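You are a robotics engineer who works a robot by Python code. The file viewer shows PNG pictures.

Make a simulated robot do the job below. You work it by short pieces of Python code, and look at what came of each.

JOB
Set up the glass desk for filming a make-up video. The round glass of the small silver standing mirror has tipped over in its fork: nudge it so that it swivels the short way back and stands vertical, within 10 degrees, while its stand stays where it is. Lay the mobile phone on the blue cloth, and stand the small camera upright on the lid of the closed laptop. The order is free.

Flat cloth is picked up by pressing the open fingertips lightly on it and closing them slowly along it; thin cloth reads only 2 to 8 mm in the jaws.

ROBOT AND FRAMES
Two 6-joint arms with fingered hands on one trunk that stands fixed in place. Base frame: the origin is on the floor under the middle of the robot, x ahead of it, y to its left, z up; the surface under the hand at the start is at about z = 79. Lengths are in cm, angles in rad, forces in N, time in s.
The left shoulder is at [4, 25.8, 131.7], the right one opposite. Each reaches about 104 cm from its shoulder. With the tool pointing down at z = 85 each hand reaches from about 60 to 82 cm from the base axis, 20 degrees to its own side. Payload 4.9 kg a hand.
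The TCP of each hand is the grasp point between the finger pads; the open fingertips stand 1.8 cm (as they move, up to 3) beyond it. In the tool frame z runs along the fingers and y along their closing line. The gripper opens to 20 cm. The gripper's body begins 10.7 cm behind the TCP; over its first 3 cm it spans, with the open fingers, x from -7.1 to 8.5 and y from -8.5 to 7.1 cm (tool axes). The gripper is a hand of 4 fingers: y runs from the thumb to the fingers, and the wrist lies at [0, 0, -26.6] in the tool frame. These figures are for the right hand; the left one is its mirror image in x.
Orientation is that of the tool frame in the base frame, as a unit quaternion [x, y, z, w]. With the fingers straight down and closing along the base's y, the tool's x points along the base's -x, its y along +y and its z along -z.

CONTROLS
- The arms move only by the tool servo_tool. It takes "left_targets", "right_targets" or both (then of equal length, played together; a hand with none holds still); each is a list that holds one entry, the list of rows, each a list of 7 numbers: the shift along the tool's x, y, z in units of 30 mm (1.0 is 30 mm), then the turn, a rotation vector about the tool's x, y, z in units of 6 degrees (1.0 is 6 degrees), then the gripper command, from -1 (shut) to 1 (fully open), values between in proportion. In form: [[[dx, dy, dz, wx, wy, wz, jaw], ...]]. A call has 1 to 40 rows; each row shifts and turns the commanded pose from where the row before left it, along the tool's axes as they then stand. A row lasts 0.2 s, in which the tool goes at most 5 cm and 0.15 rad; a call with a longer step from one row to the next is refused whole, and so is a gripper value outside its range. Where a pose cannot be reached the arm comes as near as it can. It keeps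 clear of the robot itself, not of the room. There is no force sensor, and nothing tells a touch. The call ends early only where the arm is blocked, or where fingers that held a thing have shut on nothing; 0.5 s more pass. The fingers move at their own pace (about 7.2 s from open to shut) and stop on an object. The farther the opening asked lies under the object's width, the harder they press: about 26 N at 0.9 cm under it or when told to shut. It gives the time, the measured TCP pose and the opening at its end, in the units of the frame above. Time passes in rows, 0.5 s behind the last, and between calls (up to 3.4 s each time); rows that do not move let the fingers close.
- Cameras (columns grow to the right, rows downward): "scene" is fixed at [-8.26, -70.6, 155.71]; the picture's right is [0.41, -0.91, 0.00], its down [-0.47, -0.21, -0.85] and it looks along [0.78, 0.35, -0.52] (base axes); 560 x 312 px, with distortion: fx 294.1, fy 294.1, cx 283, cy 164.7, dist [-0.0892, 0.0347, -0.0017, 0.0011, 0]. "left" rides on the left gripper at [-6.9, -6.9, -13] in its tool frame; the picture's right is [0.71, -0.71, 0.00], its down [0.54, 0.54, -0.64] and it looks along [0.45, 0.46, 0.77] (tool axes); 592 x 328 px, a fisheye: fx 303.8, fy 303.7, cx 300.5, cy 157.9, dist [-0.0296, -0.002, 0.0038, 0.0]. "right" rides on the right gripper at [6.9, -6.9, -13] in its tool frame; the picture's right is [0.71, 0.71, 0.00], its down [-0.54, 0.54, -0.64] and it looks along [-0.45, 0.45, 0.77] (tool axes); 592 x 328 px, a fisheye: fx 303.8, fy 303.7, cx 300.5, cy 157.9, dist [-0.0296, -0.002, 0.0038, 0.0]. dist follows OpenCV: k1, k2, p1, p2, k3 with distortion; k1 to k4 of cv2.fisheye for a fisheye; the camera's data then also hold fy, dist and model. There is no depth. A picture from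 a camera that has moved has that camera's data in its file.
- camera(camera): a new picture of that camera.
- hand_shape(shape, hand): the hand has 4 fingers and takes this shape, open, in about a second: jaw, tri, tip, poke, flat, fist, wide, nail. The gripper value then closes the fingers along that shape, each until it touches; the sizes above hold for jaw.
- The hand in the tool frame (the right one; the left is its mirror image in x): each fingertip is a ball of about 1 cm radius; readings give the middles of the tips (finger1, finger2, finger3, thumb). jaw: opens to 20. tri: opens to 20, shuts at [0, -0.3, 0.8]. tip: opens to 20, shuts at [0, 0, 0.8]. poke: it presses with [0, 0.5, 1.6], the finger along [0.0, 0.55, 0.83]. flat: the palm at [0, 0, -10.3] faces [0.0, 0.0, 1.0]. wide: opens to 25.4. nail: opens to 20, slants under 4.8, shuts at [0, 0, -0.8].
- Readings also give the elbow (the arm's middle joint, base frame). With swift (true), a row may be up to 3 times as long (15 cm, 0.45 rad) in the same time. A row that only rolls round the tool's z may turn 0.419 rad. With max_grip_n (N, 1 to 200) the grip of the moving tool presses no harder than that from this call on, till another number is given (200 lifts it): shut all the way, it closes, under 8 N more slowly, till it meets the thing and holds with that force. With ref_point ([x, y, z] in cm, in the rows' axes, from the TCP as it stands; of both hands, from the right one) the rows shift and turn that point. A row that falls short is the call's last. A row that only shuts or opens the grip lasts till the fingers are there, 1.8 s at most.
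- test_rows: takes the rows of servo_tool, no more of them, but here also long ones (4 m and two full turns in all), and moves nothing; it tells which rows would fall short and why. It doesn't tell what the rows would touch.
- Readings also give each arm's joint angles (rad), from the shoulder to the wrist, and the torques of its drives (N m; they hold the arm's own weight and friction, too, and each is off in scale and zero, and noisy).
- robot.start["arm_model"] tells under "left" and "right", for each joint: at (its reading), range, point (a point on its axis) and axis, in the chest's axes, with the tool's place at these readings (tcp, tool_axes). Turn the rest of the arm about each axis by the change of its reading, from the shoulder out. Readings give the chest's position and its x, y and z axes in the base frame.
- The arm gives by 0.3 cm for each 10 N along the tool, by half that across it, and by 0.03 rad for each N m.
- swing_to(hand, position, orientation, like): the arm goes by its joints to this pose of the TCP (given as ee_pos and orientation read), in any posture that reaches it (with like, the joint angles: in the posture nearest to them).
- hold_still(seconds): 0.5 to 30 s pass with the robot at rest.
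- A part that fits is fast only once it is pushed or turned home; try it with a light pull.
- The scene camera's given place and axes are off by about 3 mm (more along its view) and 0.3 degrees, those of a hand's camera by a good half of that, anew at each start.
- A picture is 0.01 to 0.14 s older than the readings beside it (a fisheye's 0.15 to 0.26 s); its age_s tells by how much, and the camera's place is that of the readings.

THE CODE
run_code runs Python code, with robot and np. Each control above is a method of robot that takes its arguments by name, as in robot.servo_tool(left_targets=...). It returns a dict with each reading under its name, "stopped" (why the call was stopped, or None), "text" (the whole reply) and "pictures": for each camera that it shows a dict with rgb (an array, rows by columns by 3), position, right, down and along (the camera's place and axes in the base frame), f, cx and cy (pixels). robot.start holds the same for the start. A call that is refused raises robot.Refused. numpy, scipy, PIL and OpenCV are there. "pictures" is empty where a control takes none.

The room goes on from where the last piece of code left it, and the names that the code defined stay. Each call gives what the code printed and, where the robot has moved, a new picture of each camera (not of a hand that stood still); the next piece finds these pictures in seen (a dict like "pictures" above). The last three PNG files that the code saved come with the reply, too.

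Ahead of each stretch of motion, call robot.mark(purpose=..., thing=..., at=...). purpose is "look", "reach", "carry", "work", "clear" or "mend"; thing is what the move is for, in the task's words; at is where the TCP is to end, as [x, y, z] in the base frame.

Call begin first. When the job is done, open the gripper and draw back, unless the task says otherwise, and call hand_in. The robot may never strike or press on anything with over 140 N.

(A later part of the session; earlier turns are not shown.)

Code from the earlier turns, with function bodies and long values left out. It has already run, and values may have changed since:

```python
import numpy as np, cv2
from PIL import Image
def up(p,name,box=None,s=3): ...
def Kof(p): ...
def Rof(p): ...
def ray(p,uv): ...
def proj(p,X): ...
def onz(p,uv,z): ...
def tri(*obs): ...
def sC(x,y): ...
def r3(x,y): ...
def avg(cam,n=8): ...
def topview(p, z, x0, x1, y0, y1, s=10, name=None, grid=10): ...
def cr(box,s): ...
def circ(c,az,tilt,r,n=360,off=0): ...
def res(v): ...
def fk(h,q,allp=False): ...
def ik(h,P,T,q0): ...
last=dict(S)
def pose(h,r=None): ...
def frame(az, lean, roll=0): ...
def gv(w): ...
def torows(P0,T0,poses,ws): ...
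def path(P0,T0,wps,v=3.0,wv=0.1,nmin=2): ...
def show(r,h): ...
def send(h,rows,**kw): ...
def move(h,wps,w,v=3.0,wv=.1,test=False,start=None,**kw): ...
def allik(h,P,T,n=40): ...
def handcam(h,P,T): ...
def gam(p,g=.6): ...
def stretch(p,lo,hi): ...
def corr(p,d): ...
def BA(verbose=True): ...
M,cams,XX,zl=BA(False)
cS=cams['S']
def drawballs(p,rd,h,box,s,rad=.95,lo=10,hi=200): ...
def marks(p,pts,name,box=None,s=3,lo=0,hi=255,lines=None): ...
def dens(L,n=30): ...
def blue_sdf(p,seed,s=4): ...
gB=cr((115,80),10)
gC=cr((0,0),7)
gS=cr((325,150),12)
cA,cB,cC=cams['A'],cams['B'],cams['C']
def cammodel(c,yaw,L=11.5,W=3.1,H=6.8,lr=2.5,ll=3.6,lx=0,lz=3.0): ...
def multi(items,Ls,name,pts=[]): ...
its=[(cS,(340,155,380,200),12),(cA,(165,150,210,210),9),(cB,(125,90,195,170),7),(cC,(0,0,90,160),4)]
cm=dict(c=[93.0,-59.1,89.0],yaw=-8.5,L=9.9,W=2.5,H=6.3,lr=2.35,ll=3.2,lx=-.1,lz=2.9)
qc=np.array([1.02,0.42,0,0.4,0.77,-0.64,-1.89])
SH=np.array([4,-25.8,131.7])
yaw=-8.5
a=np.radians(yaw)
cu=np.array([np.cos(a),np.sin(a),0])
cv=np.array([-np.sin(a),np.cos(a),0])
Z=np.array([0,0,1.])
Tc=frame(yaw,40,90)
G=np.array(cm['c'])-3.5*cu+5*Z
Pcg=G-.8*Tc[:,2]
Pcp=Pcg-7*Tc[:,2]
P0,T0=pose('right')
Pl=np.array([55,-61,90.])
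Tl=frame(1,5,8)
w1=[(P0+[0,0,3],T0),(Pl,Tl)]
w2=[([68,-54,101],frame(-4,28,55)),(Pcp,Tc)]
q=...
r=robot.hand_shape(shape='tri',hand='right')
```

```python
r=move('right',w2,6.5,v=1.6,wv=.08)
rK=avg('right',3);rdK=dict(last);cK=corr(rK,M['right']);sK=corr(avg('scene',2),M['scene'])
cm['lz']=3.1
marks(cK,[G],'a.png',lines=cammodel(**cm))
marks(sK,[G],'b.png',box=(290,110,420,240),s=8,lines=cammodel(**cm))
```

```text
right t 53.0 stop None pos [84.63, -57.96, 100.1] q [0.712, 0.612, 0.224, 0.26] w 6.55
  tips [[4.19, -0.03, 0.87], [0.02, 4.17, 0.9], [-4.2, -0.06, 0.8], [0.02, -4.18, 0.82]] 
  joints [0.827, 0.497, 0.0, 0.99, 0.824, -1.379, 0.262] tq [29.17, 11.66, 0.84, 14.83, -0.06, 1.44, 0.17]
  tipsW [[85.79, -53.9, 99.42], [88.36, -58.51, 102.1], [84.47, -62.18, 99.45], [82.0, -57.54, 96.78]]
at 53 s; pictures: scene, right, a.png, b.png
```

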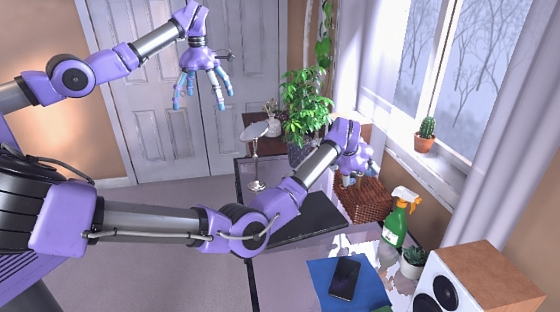

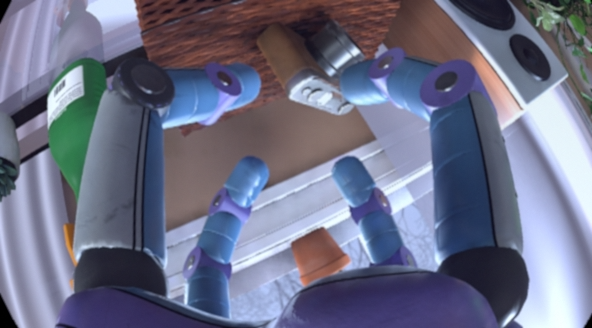

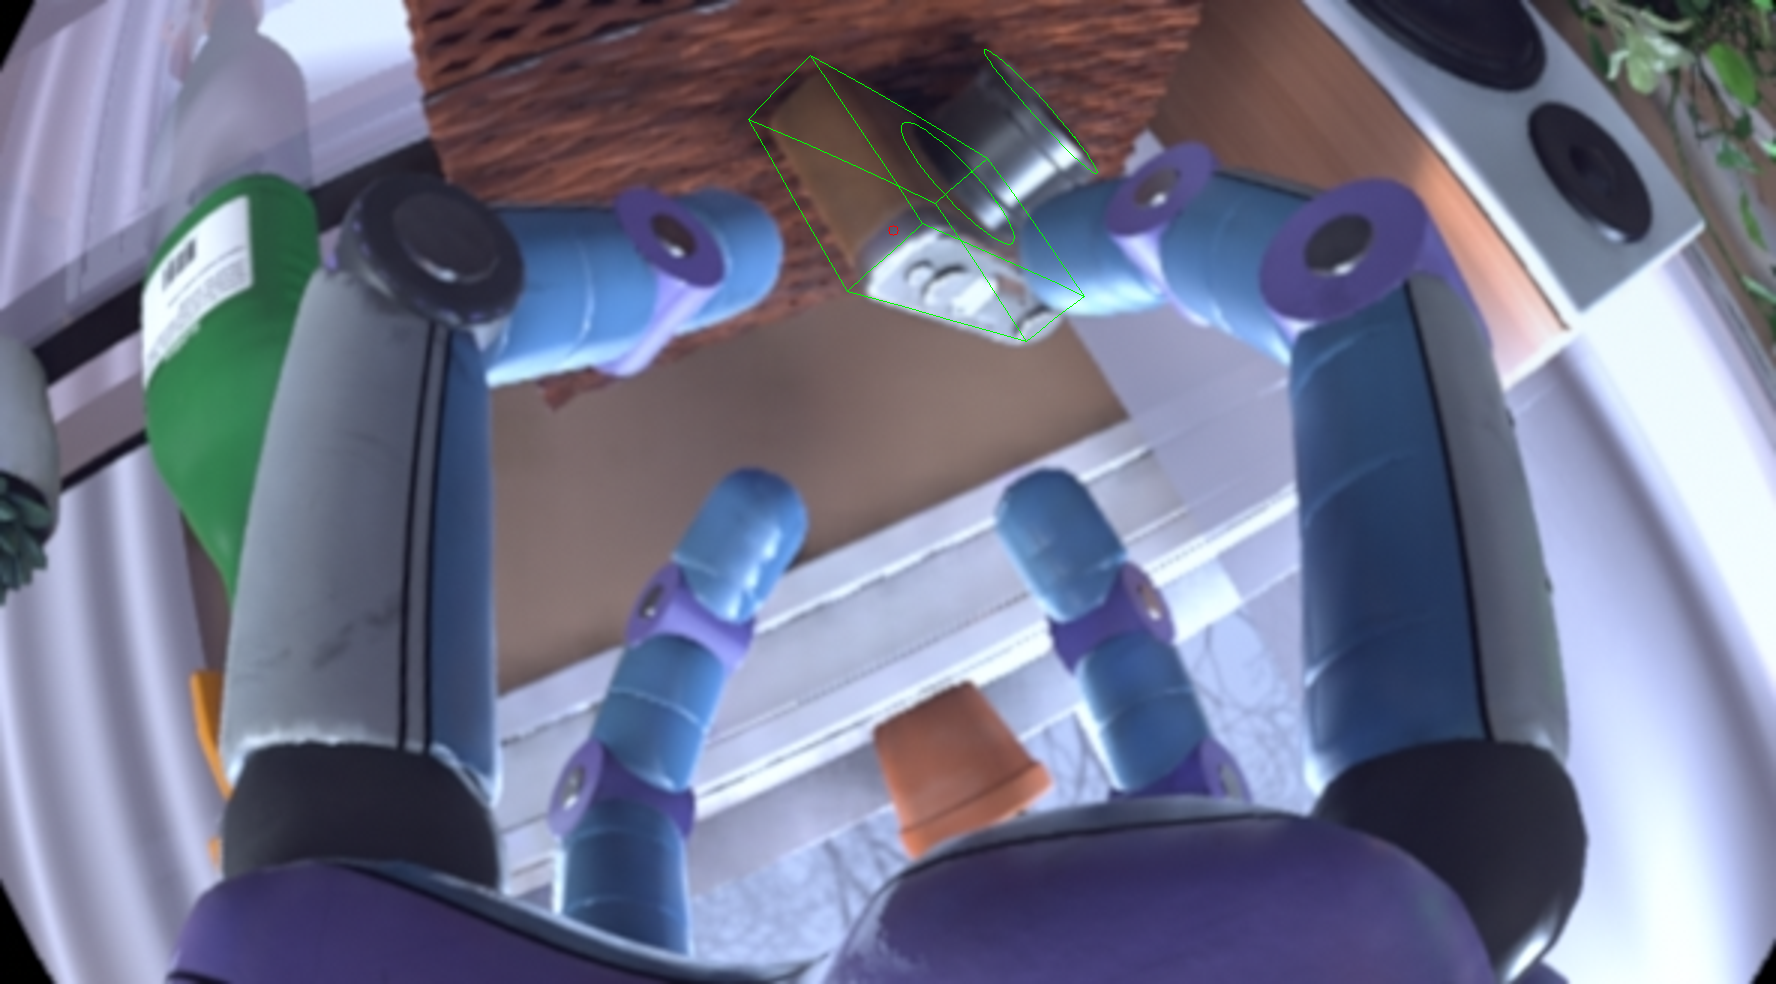

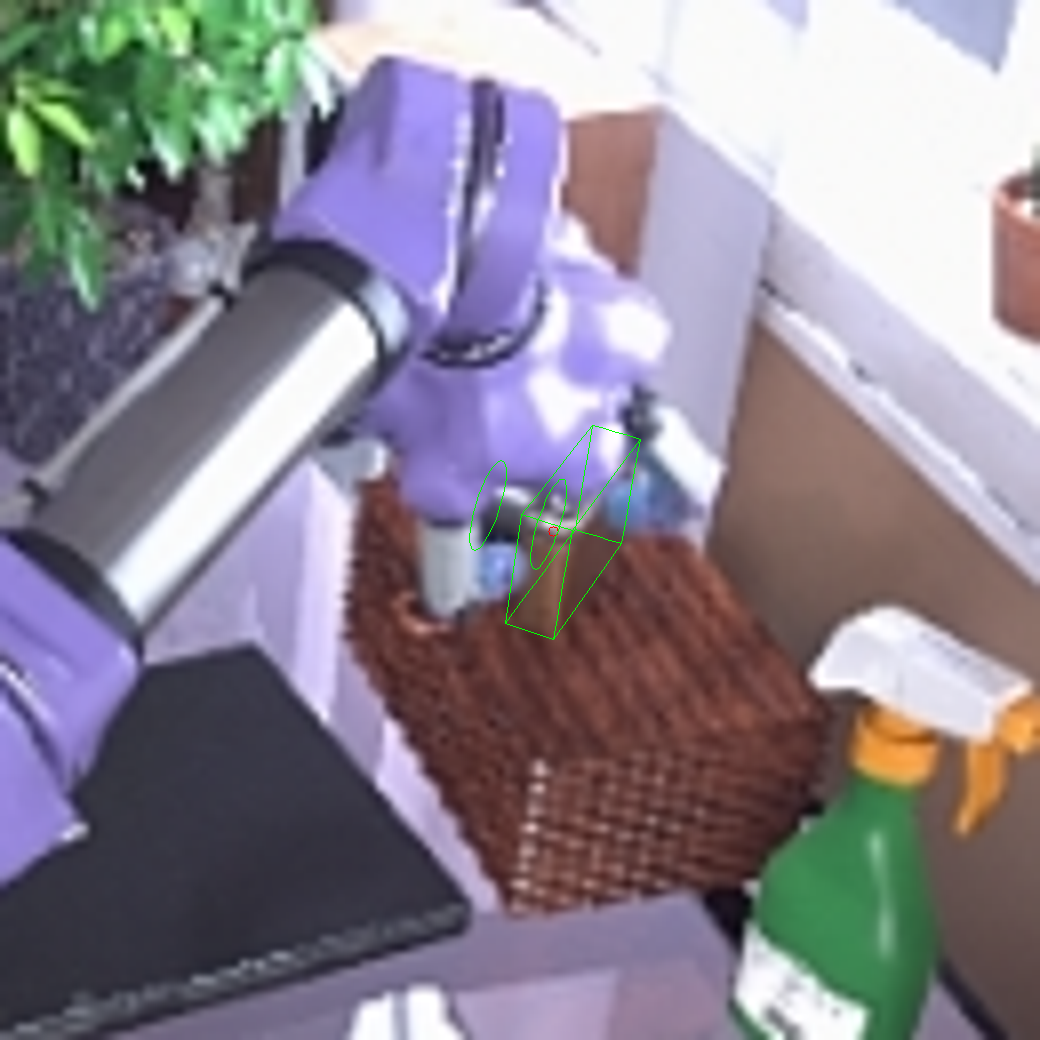

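```python
up(gam(rK,.85),'a.png',box=(240,5,380,125),s=9)
gK=cr((240,5),9)
# side view (camera's front plane) and top plane rectified
def planeview(p,o,e1,e2,r1,r2,s=50):
    A,B=np.meshgrid(np.arange(r1[0],r1[1],1/s),np.arange(r2[1],r2[0],-1/s))
    X=o+A.reshape(-1,1)*e1+B.reshape(-1,1)*e2;uv=proj(p,X).astype(np.float32)
    im=np.ascontiguousarray(cv2.remap(p['rgb'],uv[:,0].reshape(A.shape),uv[:,1].reshape(A.shape),cv2.INTER_CUBIC))
    for i in range(int(np.ceil(r1[0])),int(r1[1])+1):
        for j in range(int(np.ceil(r2[0])),int(r2[1])+1):
            cv2.circle(im,(int((i-r1[0])*s),int((r2[1]-j)*s)),3 if i==0 or j==0 else 1,(0,255,0),-1)
    return im
c0=np.array(cm['c'])
Image.fromarray(np.vstack([planeview(gam(cK,.7),c0+1.25*cv,cu,Z,(-7,7),(-1,8),60),planeview(cK,c0+6.3*Z,cu,cv,(-7,7),(-3,3),60)])).save('b.png')
```

```text
at 53 s; pictures: a.png, b.png
```

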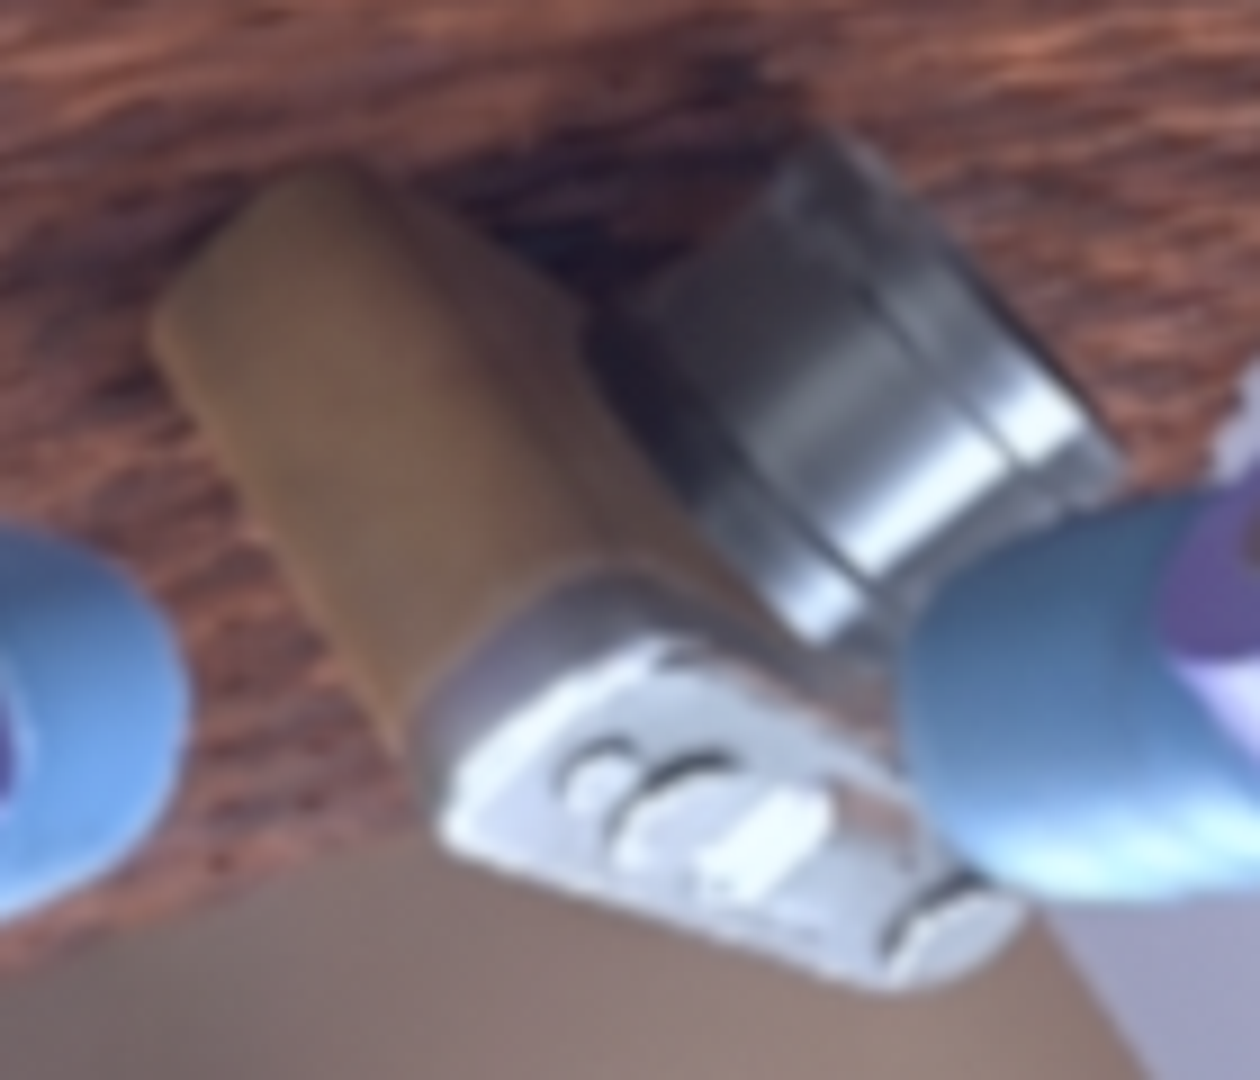

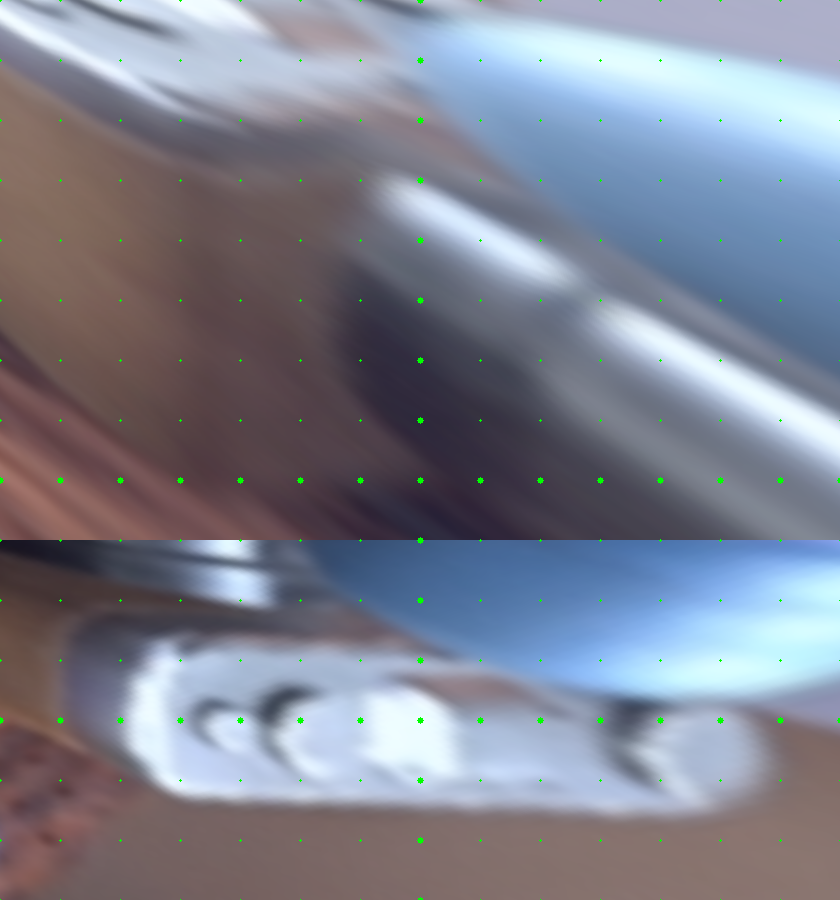

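```python
G=c0-3.3*cu+5.0*Z
Tc=frame(-10,40,90);Pcg=G-.82*Tc[:,2]
r=move('right',[(Pcg,Tc)],8.2,v=1.3)
rL=avg('right',3);rdL=dict(last);cL=corr(rL,M['right'])
marks(gam(cL,.8),[G],'a.png',lines=cammodel(**cm))
print(G)
```

```text
right t 55.0 stop None pos [89.13, -58.5, 94.6] q [0.72, 0.605, 0.218, 0.259] w 8.19
  tips [[5.02, -0.03, 0.73], [0.03, 5.08, 0.84], [-5.07, 0.0, 0.78], [0.0, -5.13, 0.72]] 
  joints [1.061, 0.414, 0.0, 0.485, 0.637, -1.059, 0.042] tq [31.59, 8.76, 0.54, 15.9, 0.08, 1.26, 0.17]
  tipsW [[90.43, -53.63, 94.02], [93.52, -59.24, 97.19], [88.75, -63.58, 94.0], [85.69, -57.9, 90.78]]
[ 89.74 -58.61  94.  ]
at 55 s; pictures: scene, right, a.png
```

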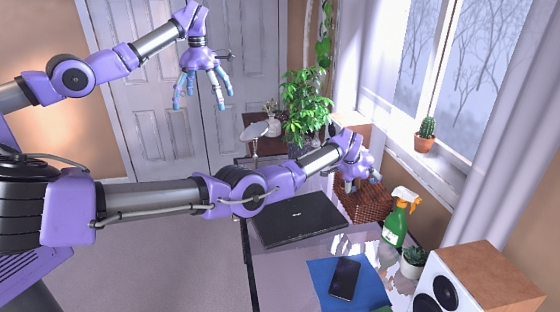

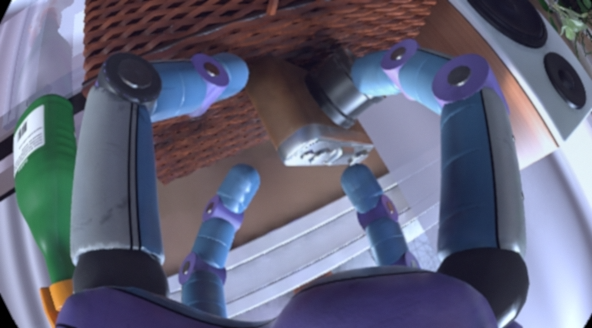

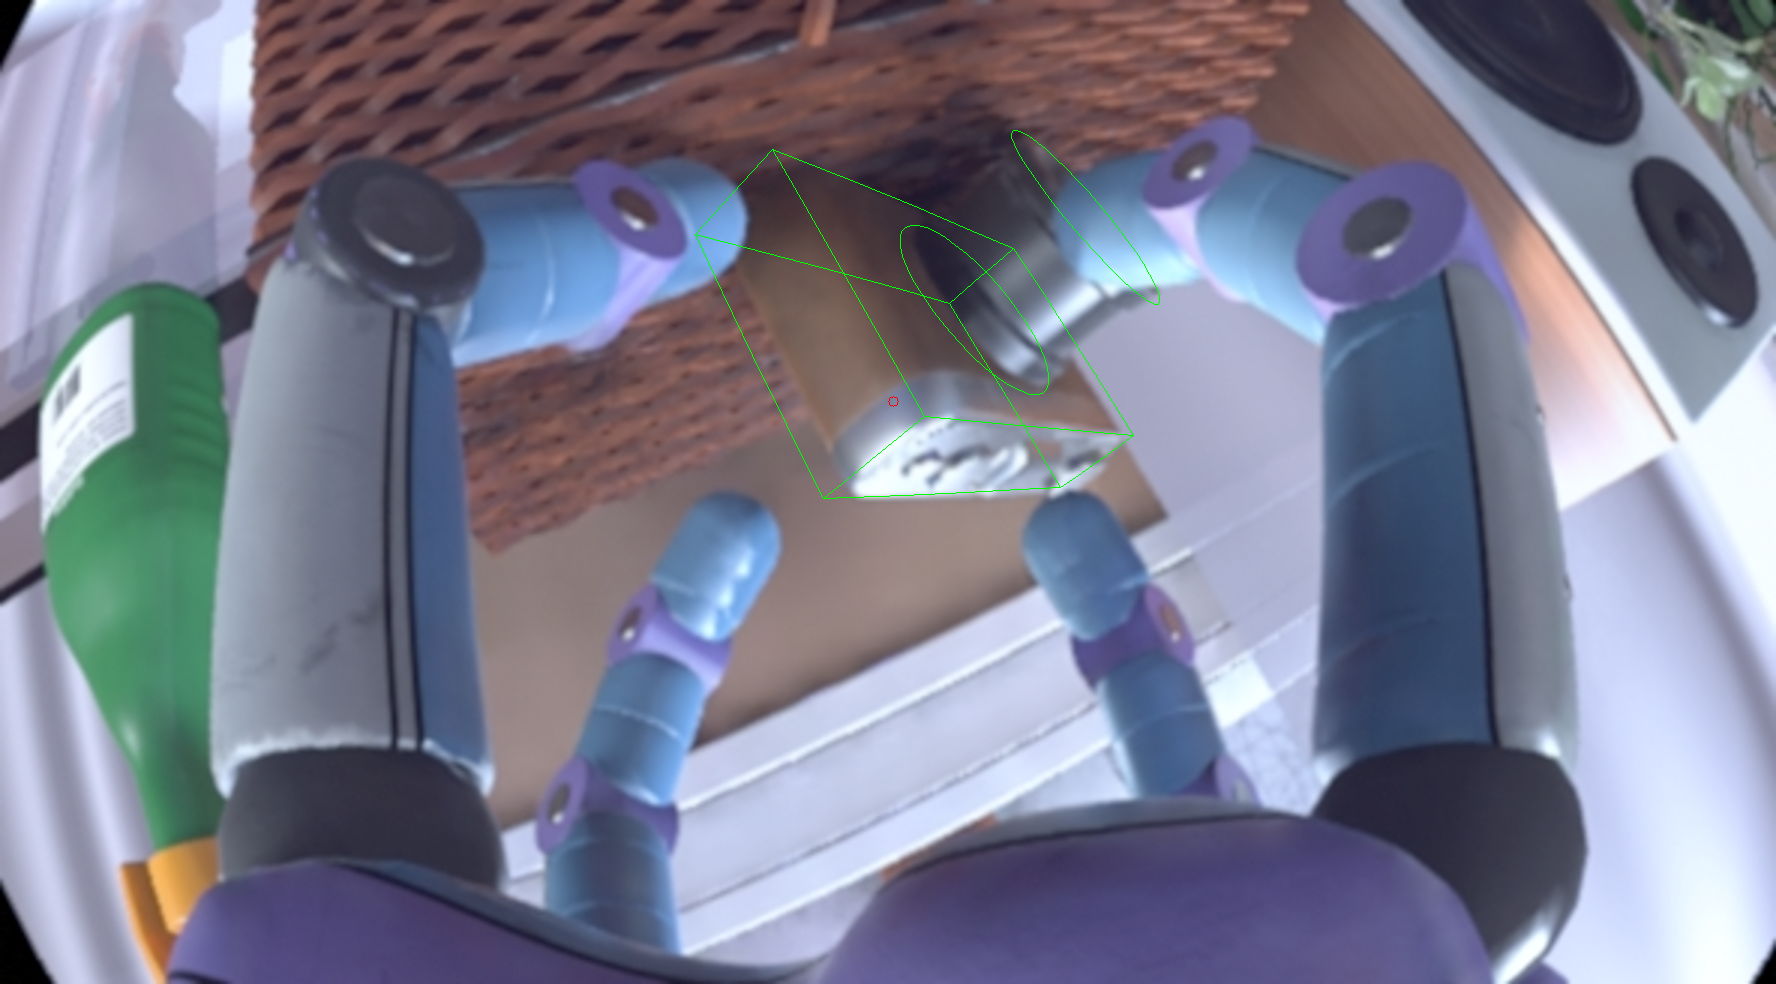

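```python
P0,T0=pose('right')
rows=torows(P0,T0,[(P0+.2*cu,T0)],[0])+[[0]*6+[-1]]*3
r=send('right',rows,max_grip_n=8)
rM=avg('right',3);rdM=dict(last);cM=corr(rM,M['right'])
marks(gam(cM,.8),[G],'a.png',lines=cammodel(**cm))
```

```text
right t 56.2 stop None pos [89.22, -58.51, 94.55] q [0.72, 0.605, 0.218, 0.259] w 5.26
  tips [[3.49, 0.07, 0.78], [-0.01, 4.62, 0.84], [-3.79, 0.03, 0.79], [-0.01, -3.34, 0.83]] 
  joints [1.08, 0.412, 0.0, 0.45, 0.628, -1.042, 0.026] tq [31.85, 8.16, 0.86, 15.67, 0.24, 1.42, 0.15]
  tipsW [[90.36, -55.17, 94.0], [93.25, -59.23, 96.85], [89.09, -62.33, 93.96], [87.2, -58.17, 91.78]]
at 56 s; pictures: scene, right, a.png
```

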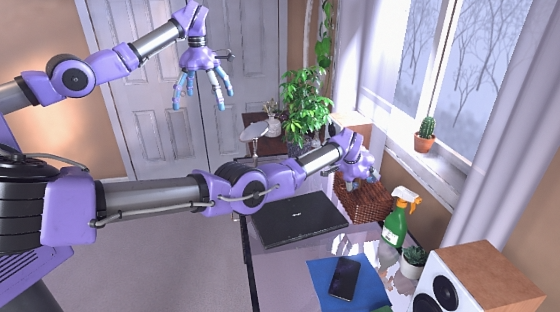

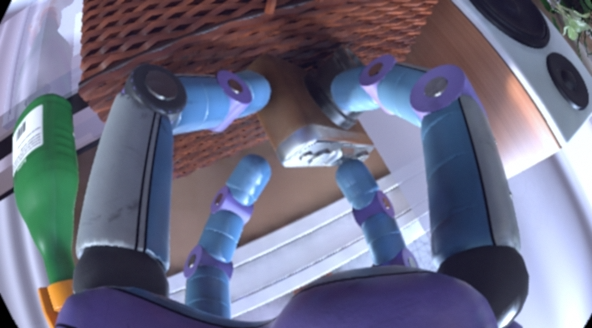

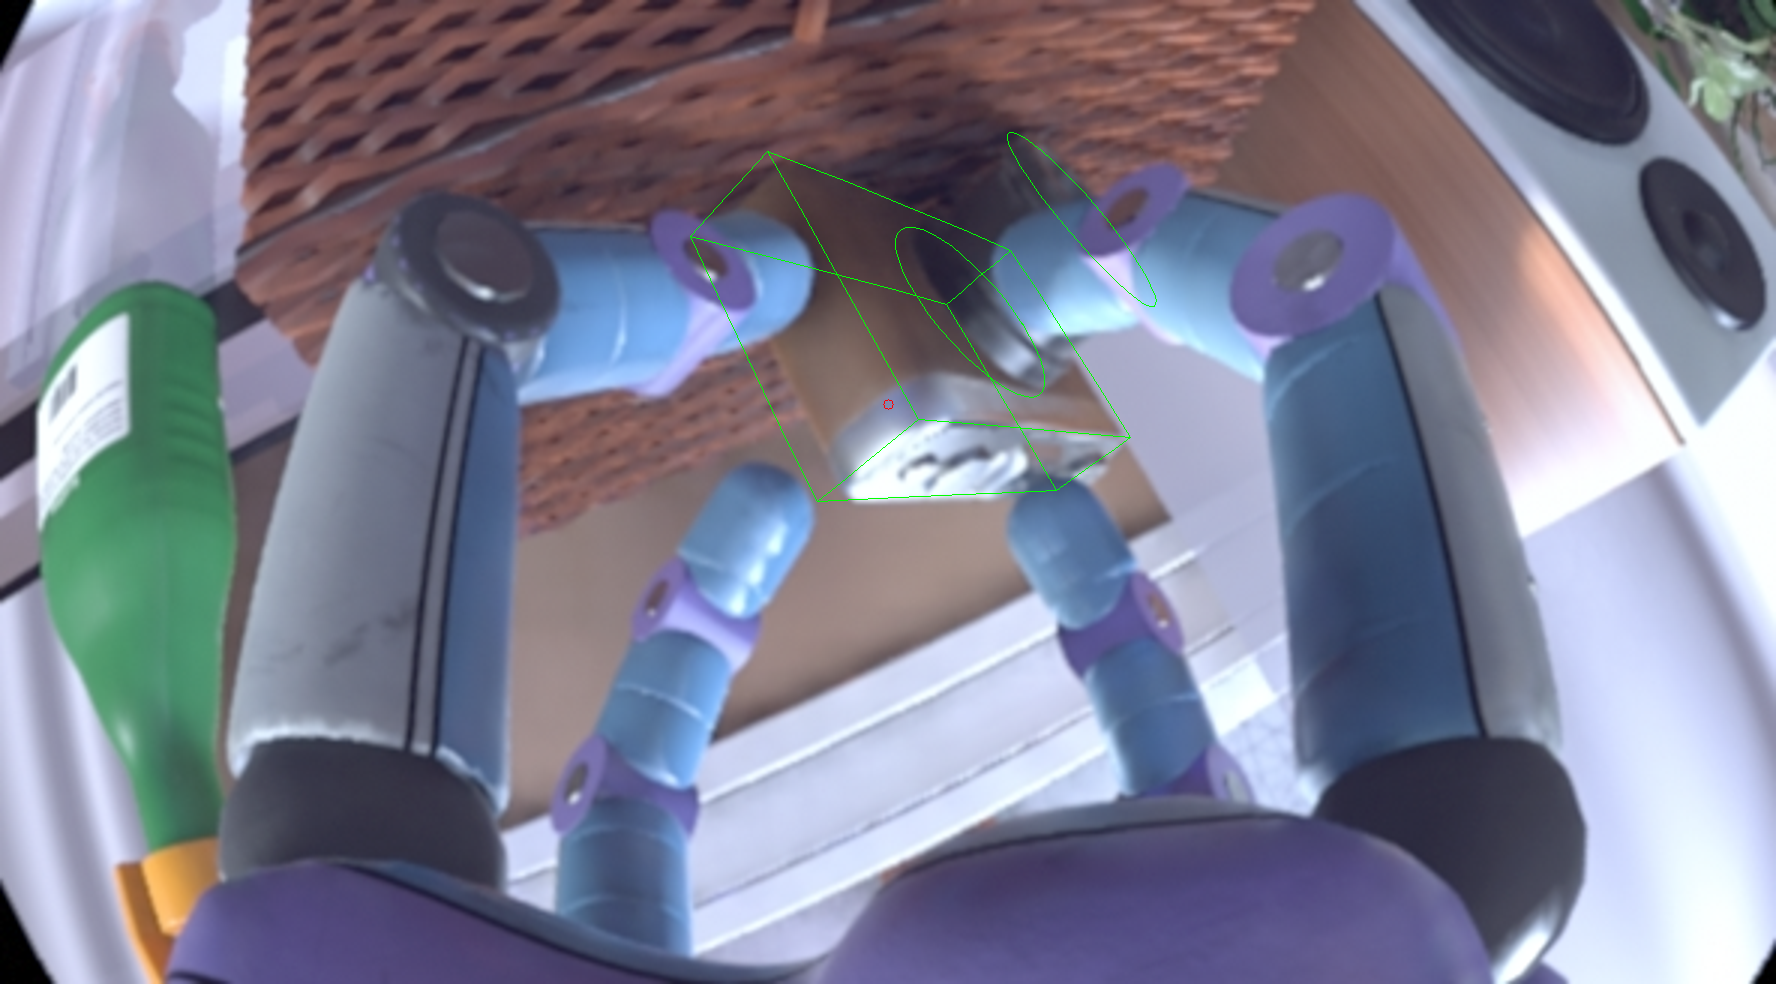

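```python
r=send('right',[[0]*6+[-1]]*4,max_grip_n=8)
```

```text
right t 57.6 stop None pos [89.25, -58.57, 94.57] q [0.72, 0.605, 0.218, 0.259] w 4.39
  tips [[2.24, 0.02, 0.77], [-0.01, 4.62, 0.84], [-2.18, 0.0, 0.82], [0.02, -3.28, 0.79]] 
  joints [1.08, 0.412, 0.0, 0.45, 0.628, -1.042, 0.028] tq [32.04, 7.67, 0.39, 15.03, 0.21, 1.18, 0.07]
  tipsW [[90.13, -56.45, 93.99], [93.28, -59.29, 96.87], [89.39, -60.81, 93.94], [87.26, -58.2, 91.87]]
at 58 s; pictures: scene, right
```

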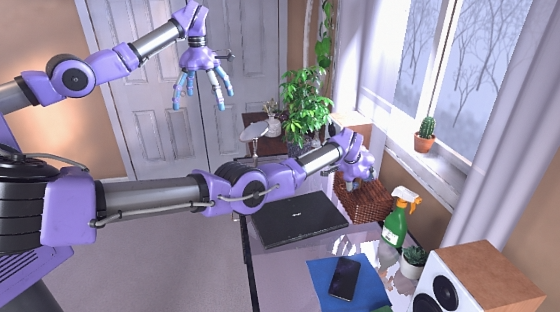

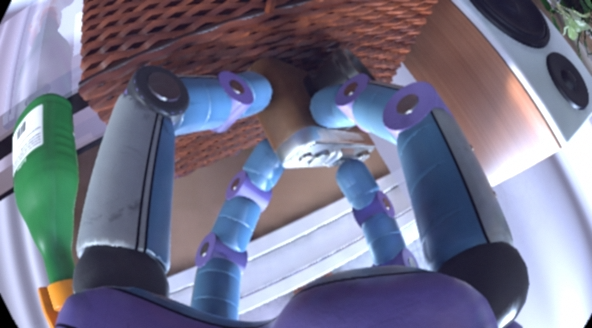

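```python
rN=seen['right']
r=send('right',[[0]*6+[-1]]*4,max_grip_n=18)
rO=avg('right',3);rdO=dict(last);cO=corr(rO,M['right'])
marks(gam(cO,.8),[G],'a.png',box=(190,20,420,220),s=5,lines=cammodel(**cm))
```

```text
right t 58.5 stop None pos [89.32, -58.54, 94.97] q [0.718, 0.604, 0.222, 0.265] w 4.4
  tips [[2.03, 0.03, 0.87], [-0.05, 3.92, 0.61], [-2.12, -0.01, 0.75], [0.01, -2.92, 0.64]] 
  joints [1.063, 0.414, 0.0, 0.482, 0.635, -1.038, 0.033] tq [28.19, 7.57, 0.5, 12.78, -0.02, 0.63, 0.14]
  tipsW [[90.25, -56.64, 94.32], [92.64, -59.17, 97.05], [89.43, -60.71, 94.4], [87.54, -58.22, 92.59]]
at 59 s; pictures: scene, a.png
```

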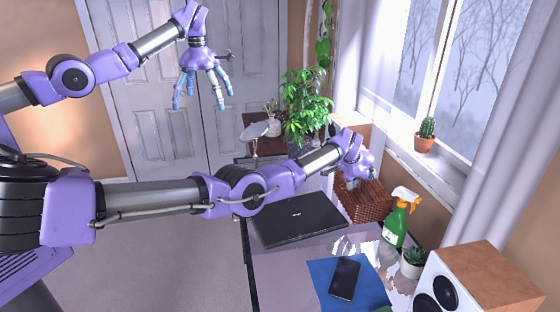

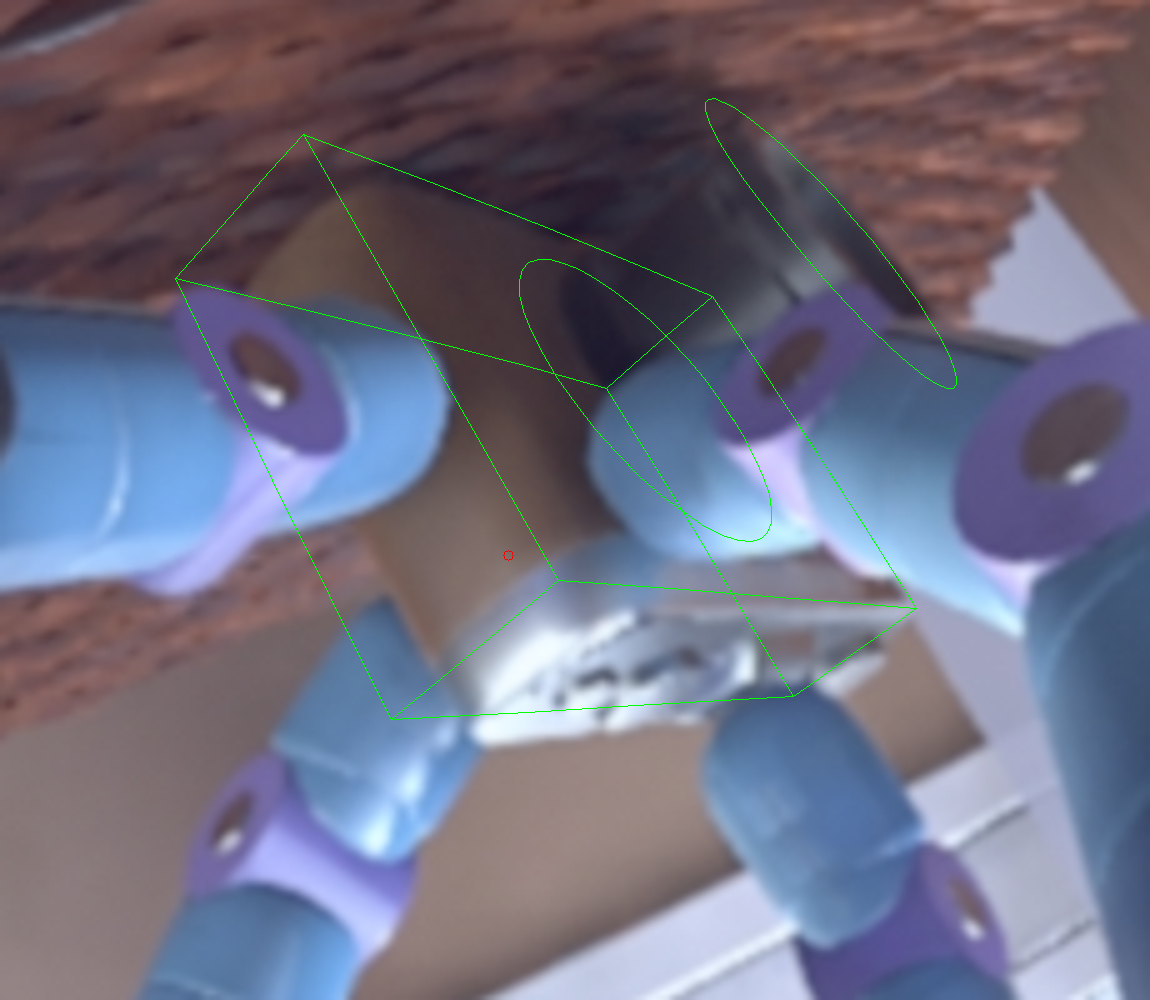

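```python
P0,T0=pose('right')
dv=np.array([-7.5,-1.1,0])
robot.mark(purpose='work',thing='small camera',at=(P0+dv-[0,0,.3]).tolist())
ps=[(P0,T0)]*2+path(P0,T0,[(P0+dv*.3+[0,0,.15],T0)],v=.6)
r=send('right',torows(P0,T0,ps,[0]*len(ps)),max_grip_n=9)
rP=avg('right',3);rdP=dict(last);cP=corr(rP,M['right'])
cm2=dict(cm);cm2['c']=c0+dv*.3+.35*cu
bask=dens(np.array([[79.2,-60.5,89],[97.5,-47,89],[107,-59,89],[87.5,-72.5,89],[79.2,-60.5,89]]))
marks(gam(cP,.8),[],'a.png',s=3,lines=cammodel(**cm2)+[bask])
marks(gam(cL,.8),[],'b.png',s=2,lines=[bask])
```

```text
right t 60.6 stop None pos [87.16, -58.78, 94.84] q [0.718, 0.604, 0.222, 0.264] w 4.23
  tips [[2.0, -0.09, 0.73], [-0.05, 3.92, 0.61], [-2.2, -0.01, 0.85], [0.01, -2.92, 0.64]] 
  joints [0.923, 0.447, 0.0, 0.712, 0.707, -1.157, 0.122] tq [28.03, 11.15, 0.39, 14.15, -0.07, 0.84, 0.12]
  tipsW [[87.9, -56.88, 94.23], [90.48, -59.41, 96.91], [87.32, -61.04, 94.19], [85.38, -58.46, 92.46]]
at 61 s; pictures: scene, right, a.png, b.png
```

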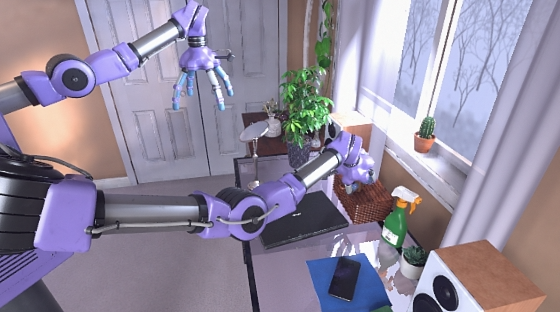

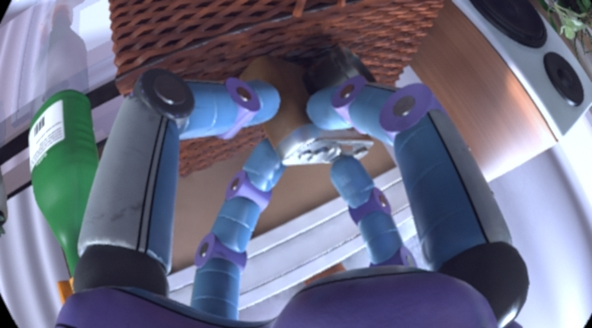

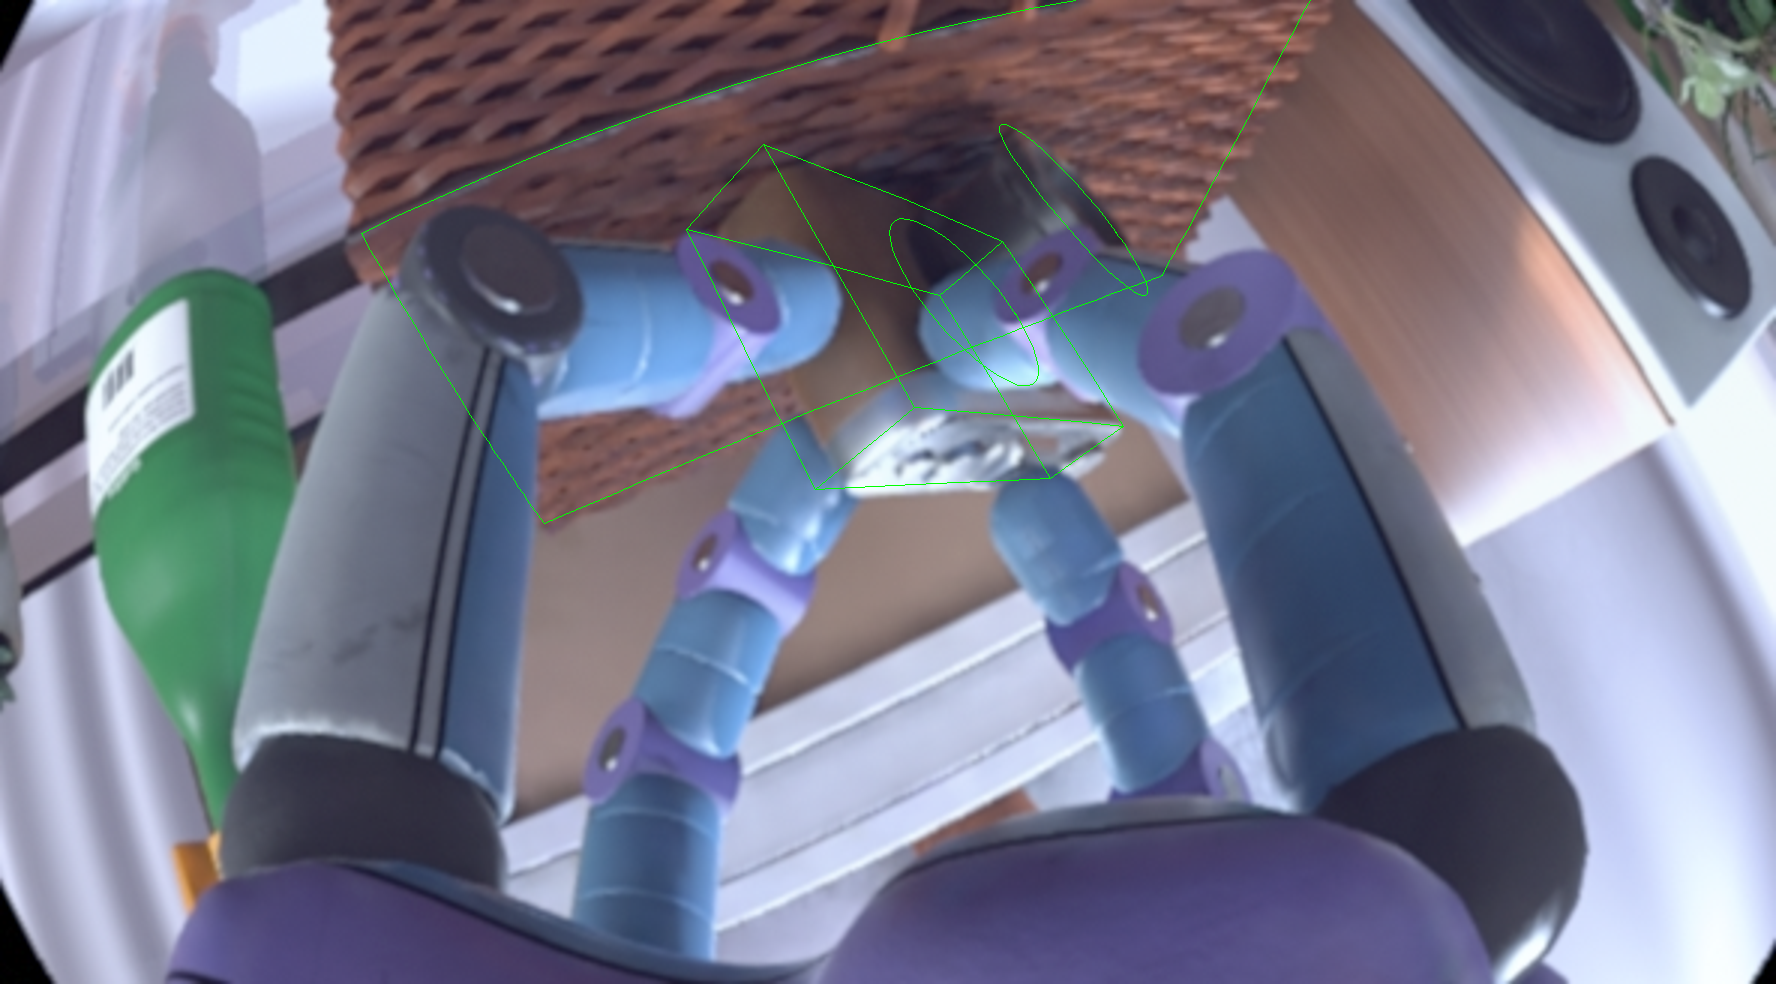

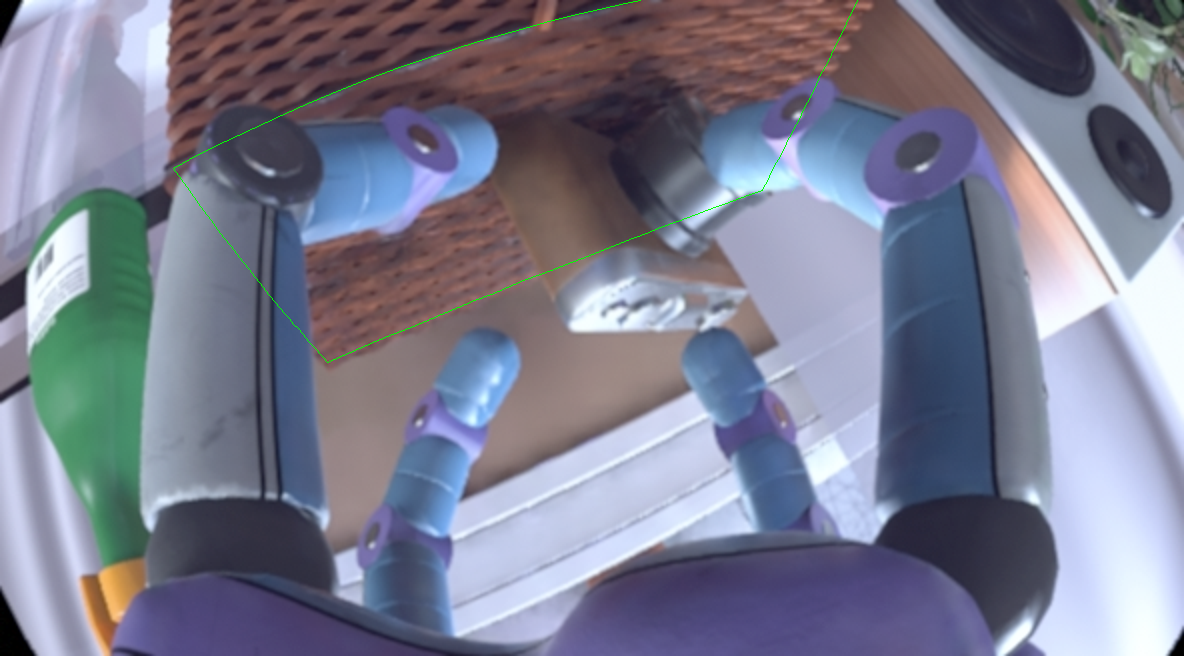

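```python
P0,T0=pose('right')
r=move('right',[(P0+dv*.33+[0,0,.8],T0)],0,v=.7)
rQ=avg('right',3);rdQ=dict(last);cQ=corr(rQ,M['right'])
a=np.array(Image.fromarray(gam(rP,.8)['rgb']).crop((215,25,405,205)).resize((760,720),Image.BICUBIC));b=np.array(Image.fromarray(gam(rQ,.8)['rgb']).crop((215,25,405,205)).resize((760,720),Image.BICUBIC))
Image.fromarray(np.hstack([a,b])).save('a.png')
```

```text
right t 62.4 stop None pos [84.55, -59.22, 95.69] q [0.72, 0.605, 0.218, 0.259] w 4.2
  tips [[2.05, 0.06, 0.66], [-0.04, 3.96, 0.71], [-2.26, -0.08, 0.84], [0.01, -2.92, 0.64]] 
  joints [0.824, 0.487, 0.0, 0.883, 0.777, -1.264, 0.201] tq [30.75, 13.11, 0.87, 15.79, 0.13, 1.75, 0.13]
  tipsW [[85.36, -57.28, 95.22], [87.99, -59.86, 97.67], [84.63, -61.53, 94.99], [82.74, -58.89, 93.34]]
at 62 s; pictures: scene, right, a.png
```

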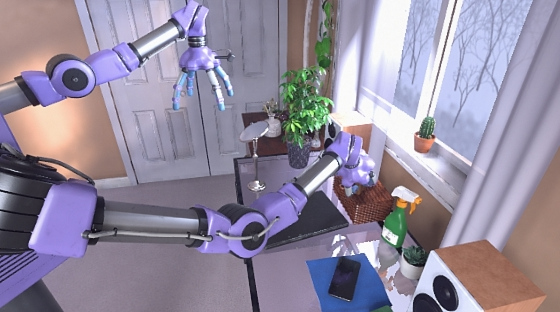

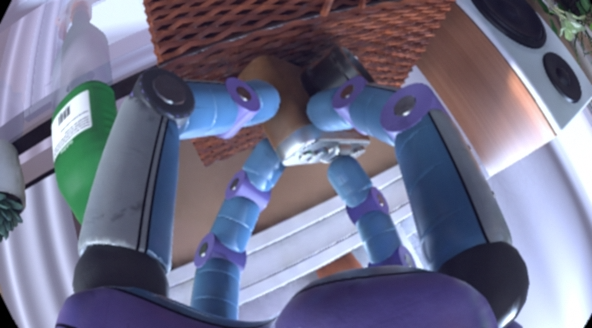

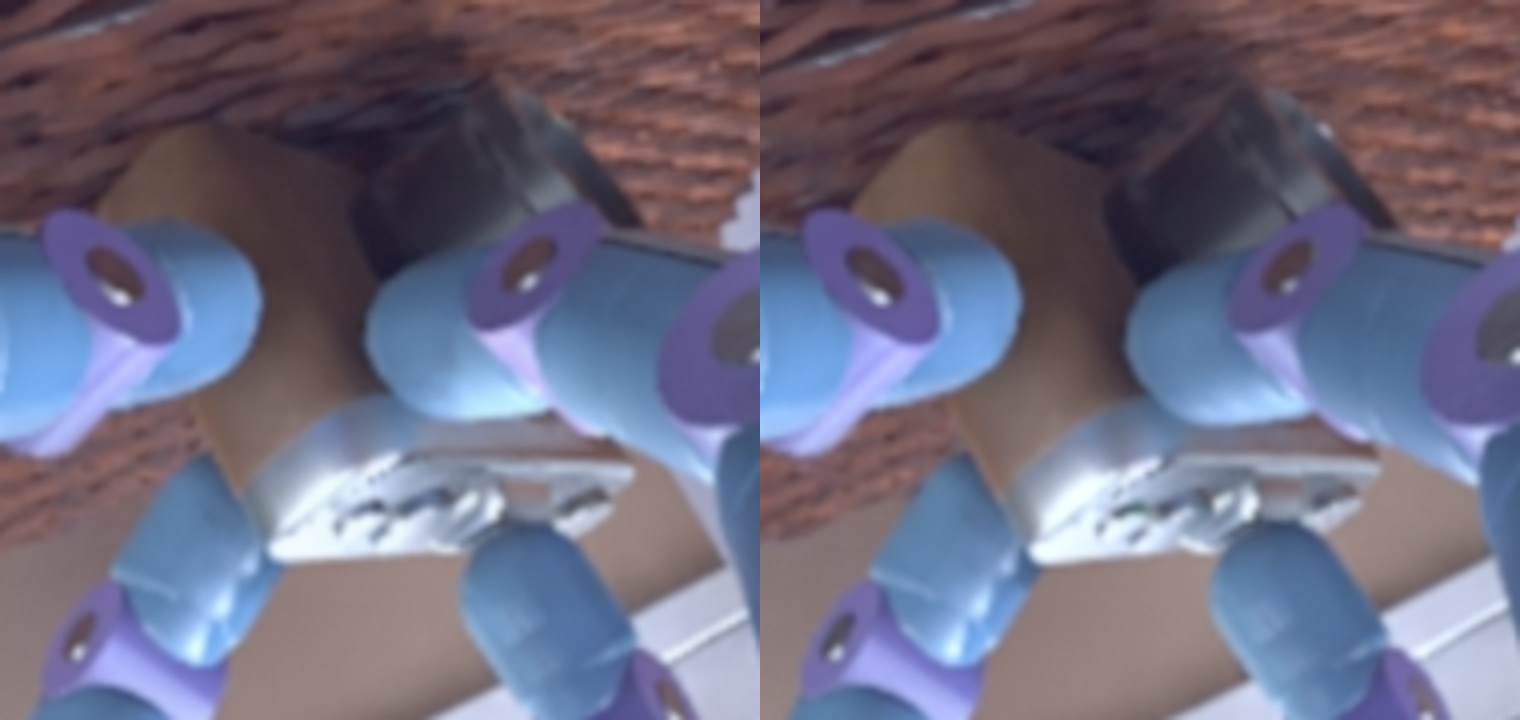

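```python
r=robot.hold_still(seconds=2);last.update(r);show(r,'right')
rR=avg('right',3);rdR=dict(last);cR=corr(rR,M['right'])
def side(p,q,name,box=(215,25,405,205),s=4,g=.8):
    f=lambda p:np.array(Image.fromarray(gam(p,g)['rgb']).crop(box).resize(((box[2]-box[0])*s,(box[3]-box[1])*s),Image.BICUBIC))
    Image.fromarray(np.hstack([f(p),f(q)])).save(name)
side(rQ,rR,'a.png')
def flow(p,q,pts):
    g=lambda p:cv2.cvtColor(p['rgb'],cv2.COLOR_RGB2GRAY)
    n,st,_=cv2.calcOpticalFlowPyrLK(g(p),g(q),np.float32(pts).reshape(-1,1,2),None,winSize=(11,11),maxLevel=1)
    return (n.reshape(-1,2)-pts).round(2)
print(flow(rQ,rR,np.array([[360,148],[345,146],[315,151],[287,160],[267,57],[350,58]])))
sR=corr(avg('scene',3),M['scene']);up(sR,'b.png',box=(310,140,400,225),s=10)
```

```text
right t 64.4 stop None pos [84.56, -59.22, 95.68] q [0.72, 0.605, 0.218, 0.259] w 4.14
  tips [[2.09, -0.12, 0.65], [-0.02, 3.76, 0.72], [-2.26, -0.08, 0.84], [0.03, -2.92, 0.66]] 
  joints [0.824, 0.487, 0.0, 0.883, 0.777, -1.264, 0.201] tq [30.66, 12.86, 0.97, 16.69, 0.12, 1.8, 0.1]
  tipsW [[85.24, -57.22, 95.1], [87.86, -59.82, 97.52], [84.64, -61.53, 94.98], [82.76, -58.87, 93.31]]
[[ 0.65 -1.12]
 [ 0.01 -0.42]
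 [ 0.59 -0.87]
 [ 0.32 -0.44]
 [-0.53 -0.27]
 [ 1.31 -2.1 ]]
at 64 s; pictures: scene, a.png, b.png
```

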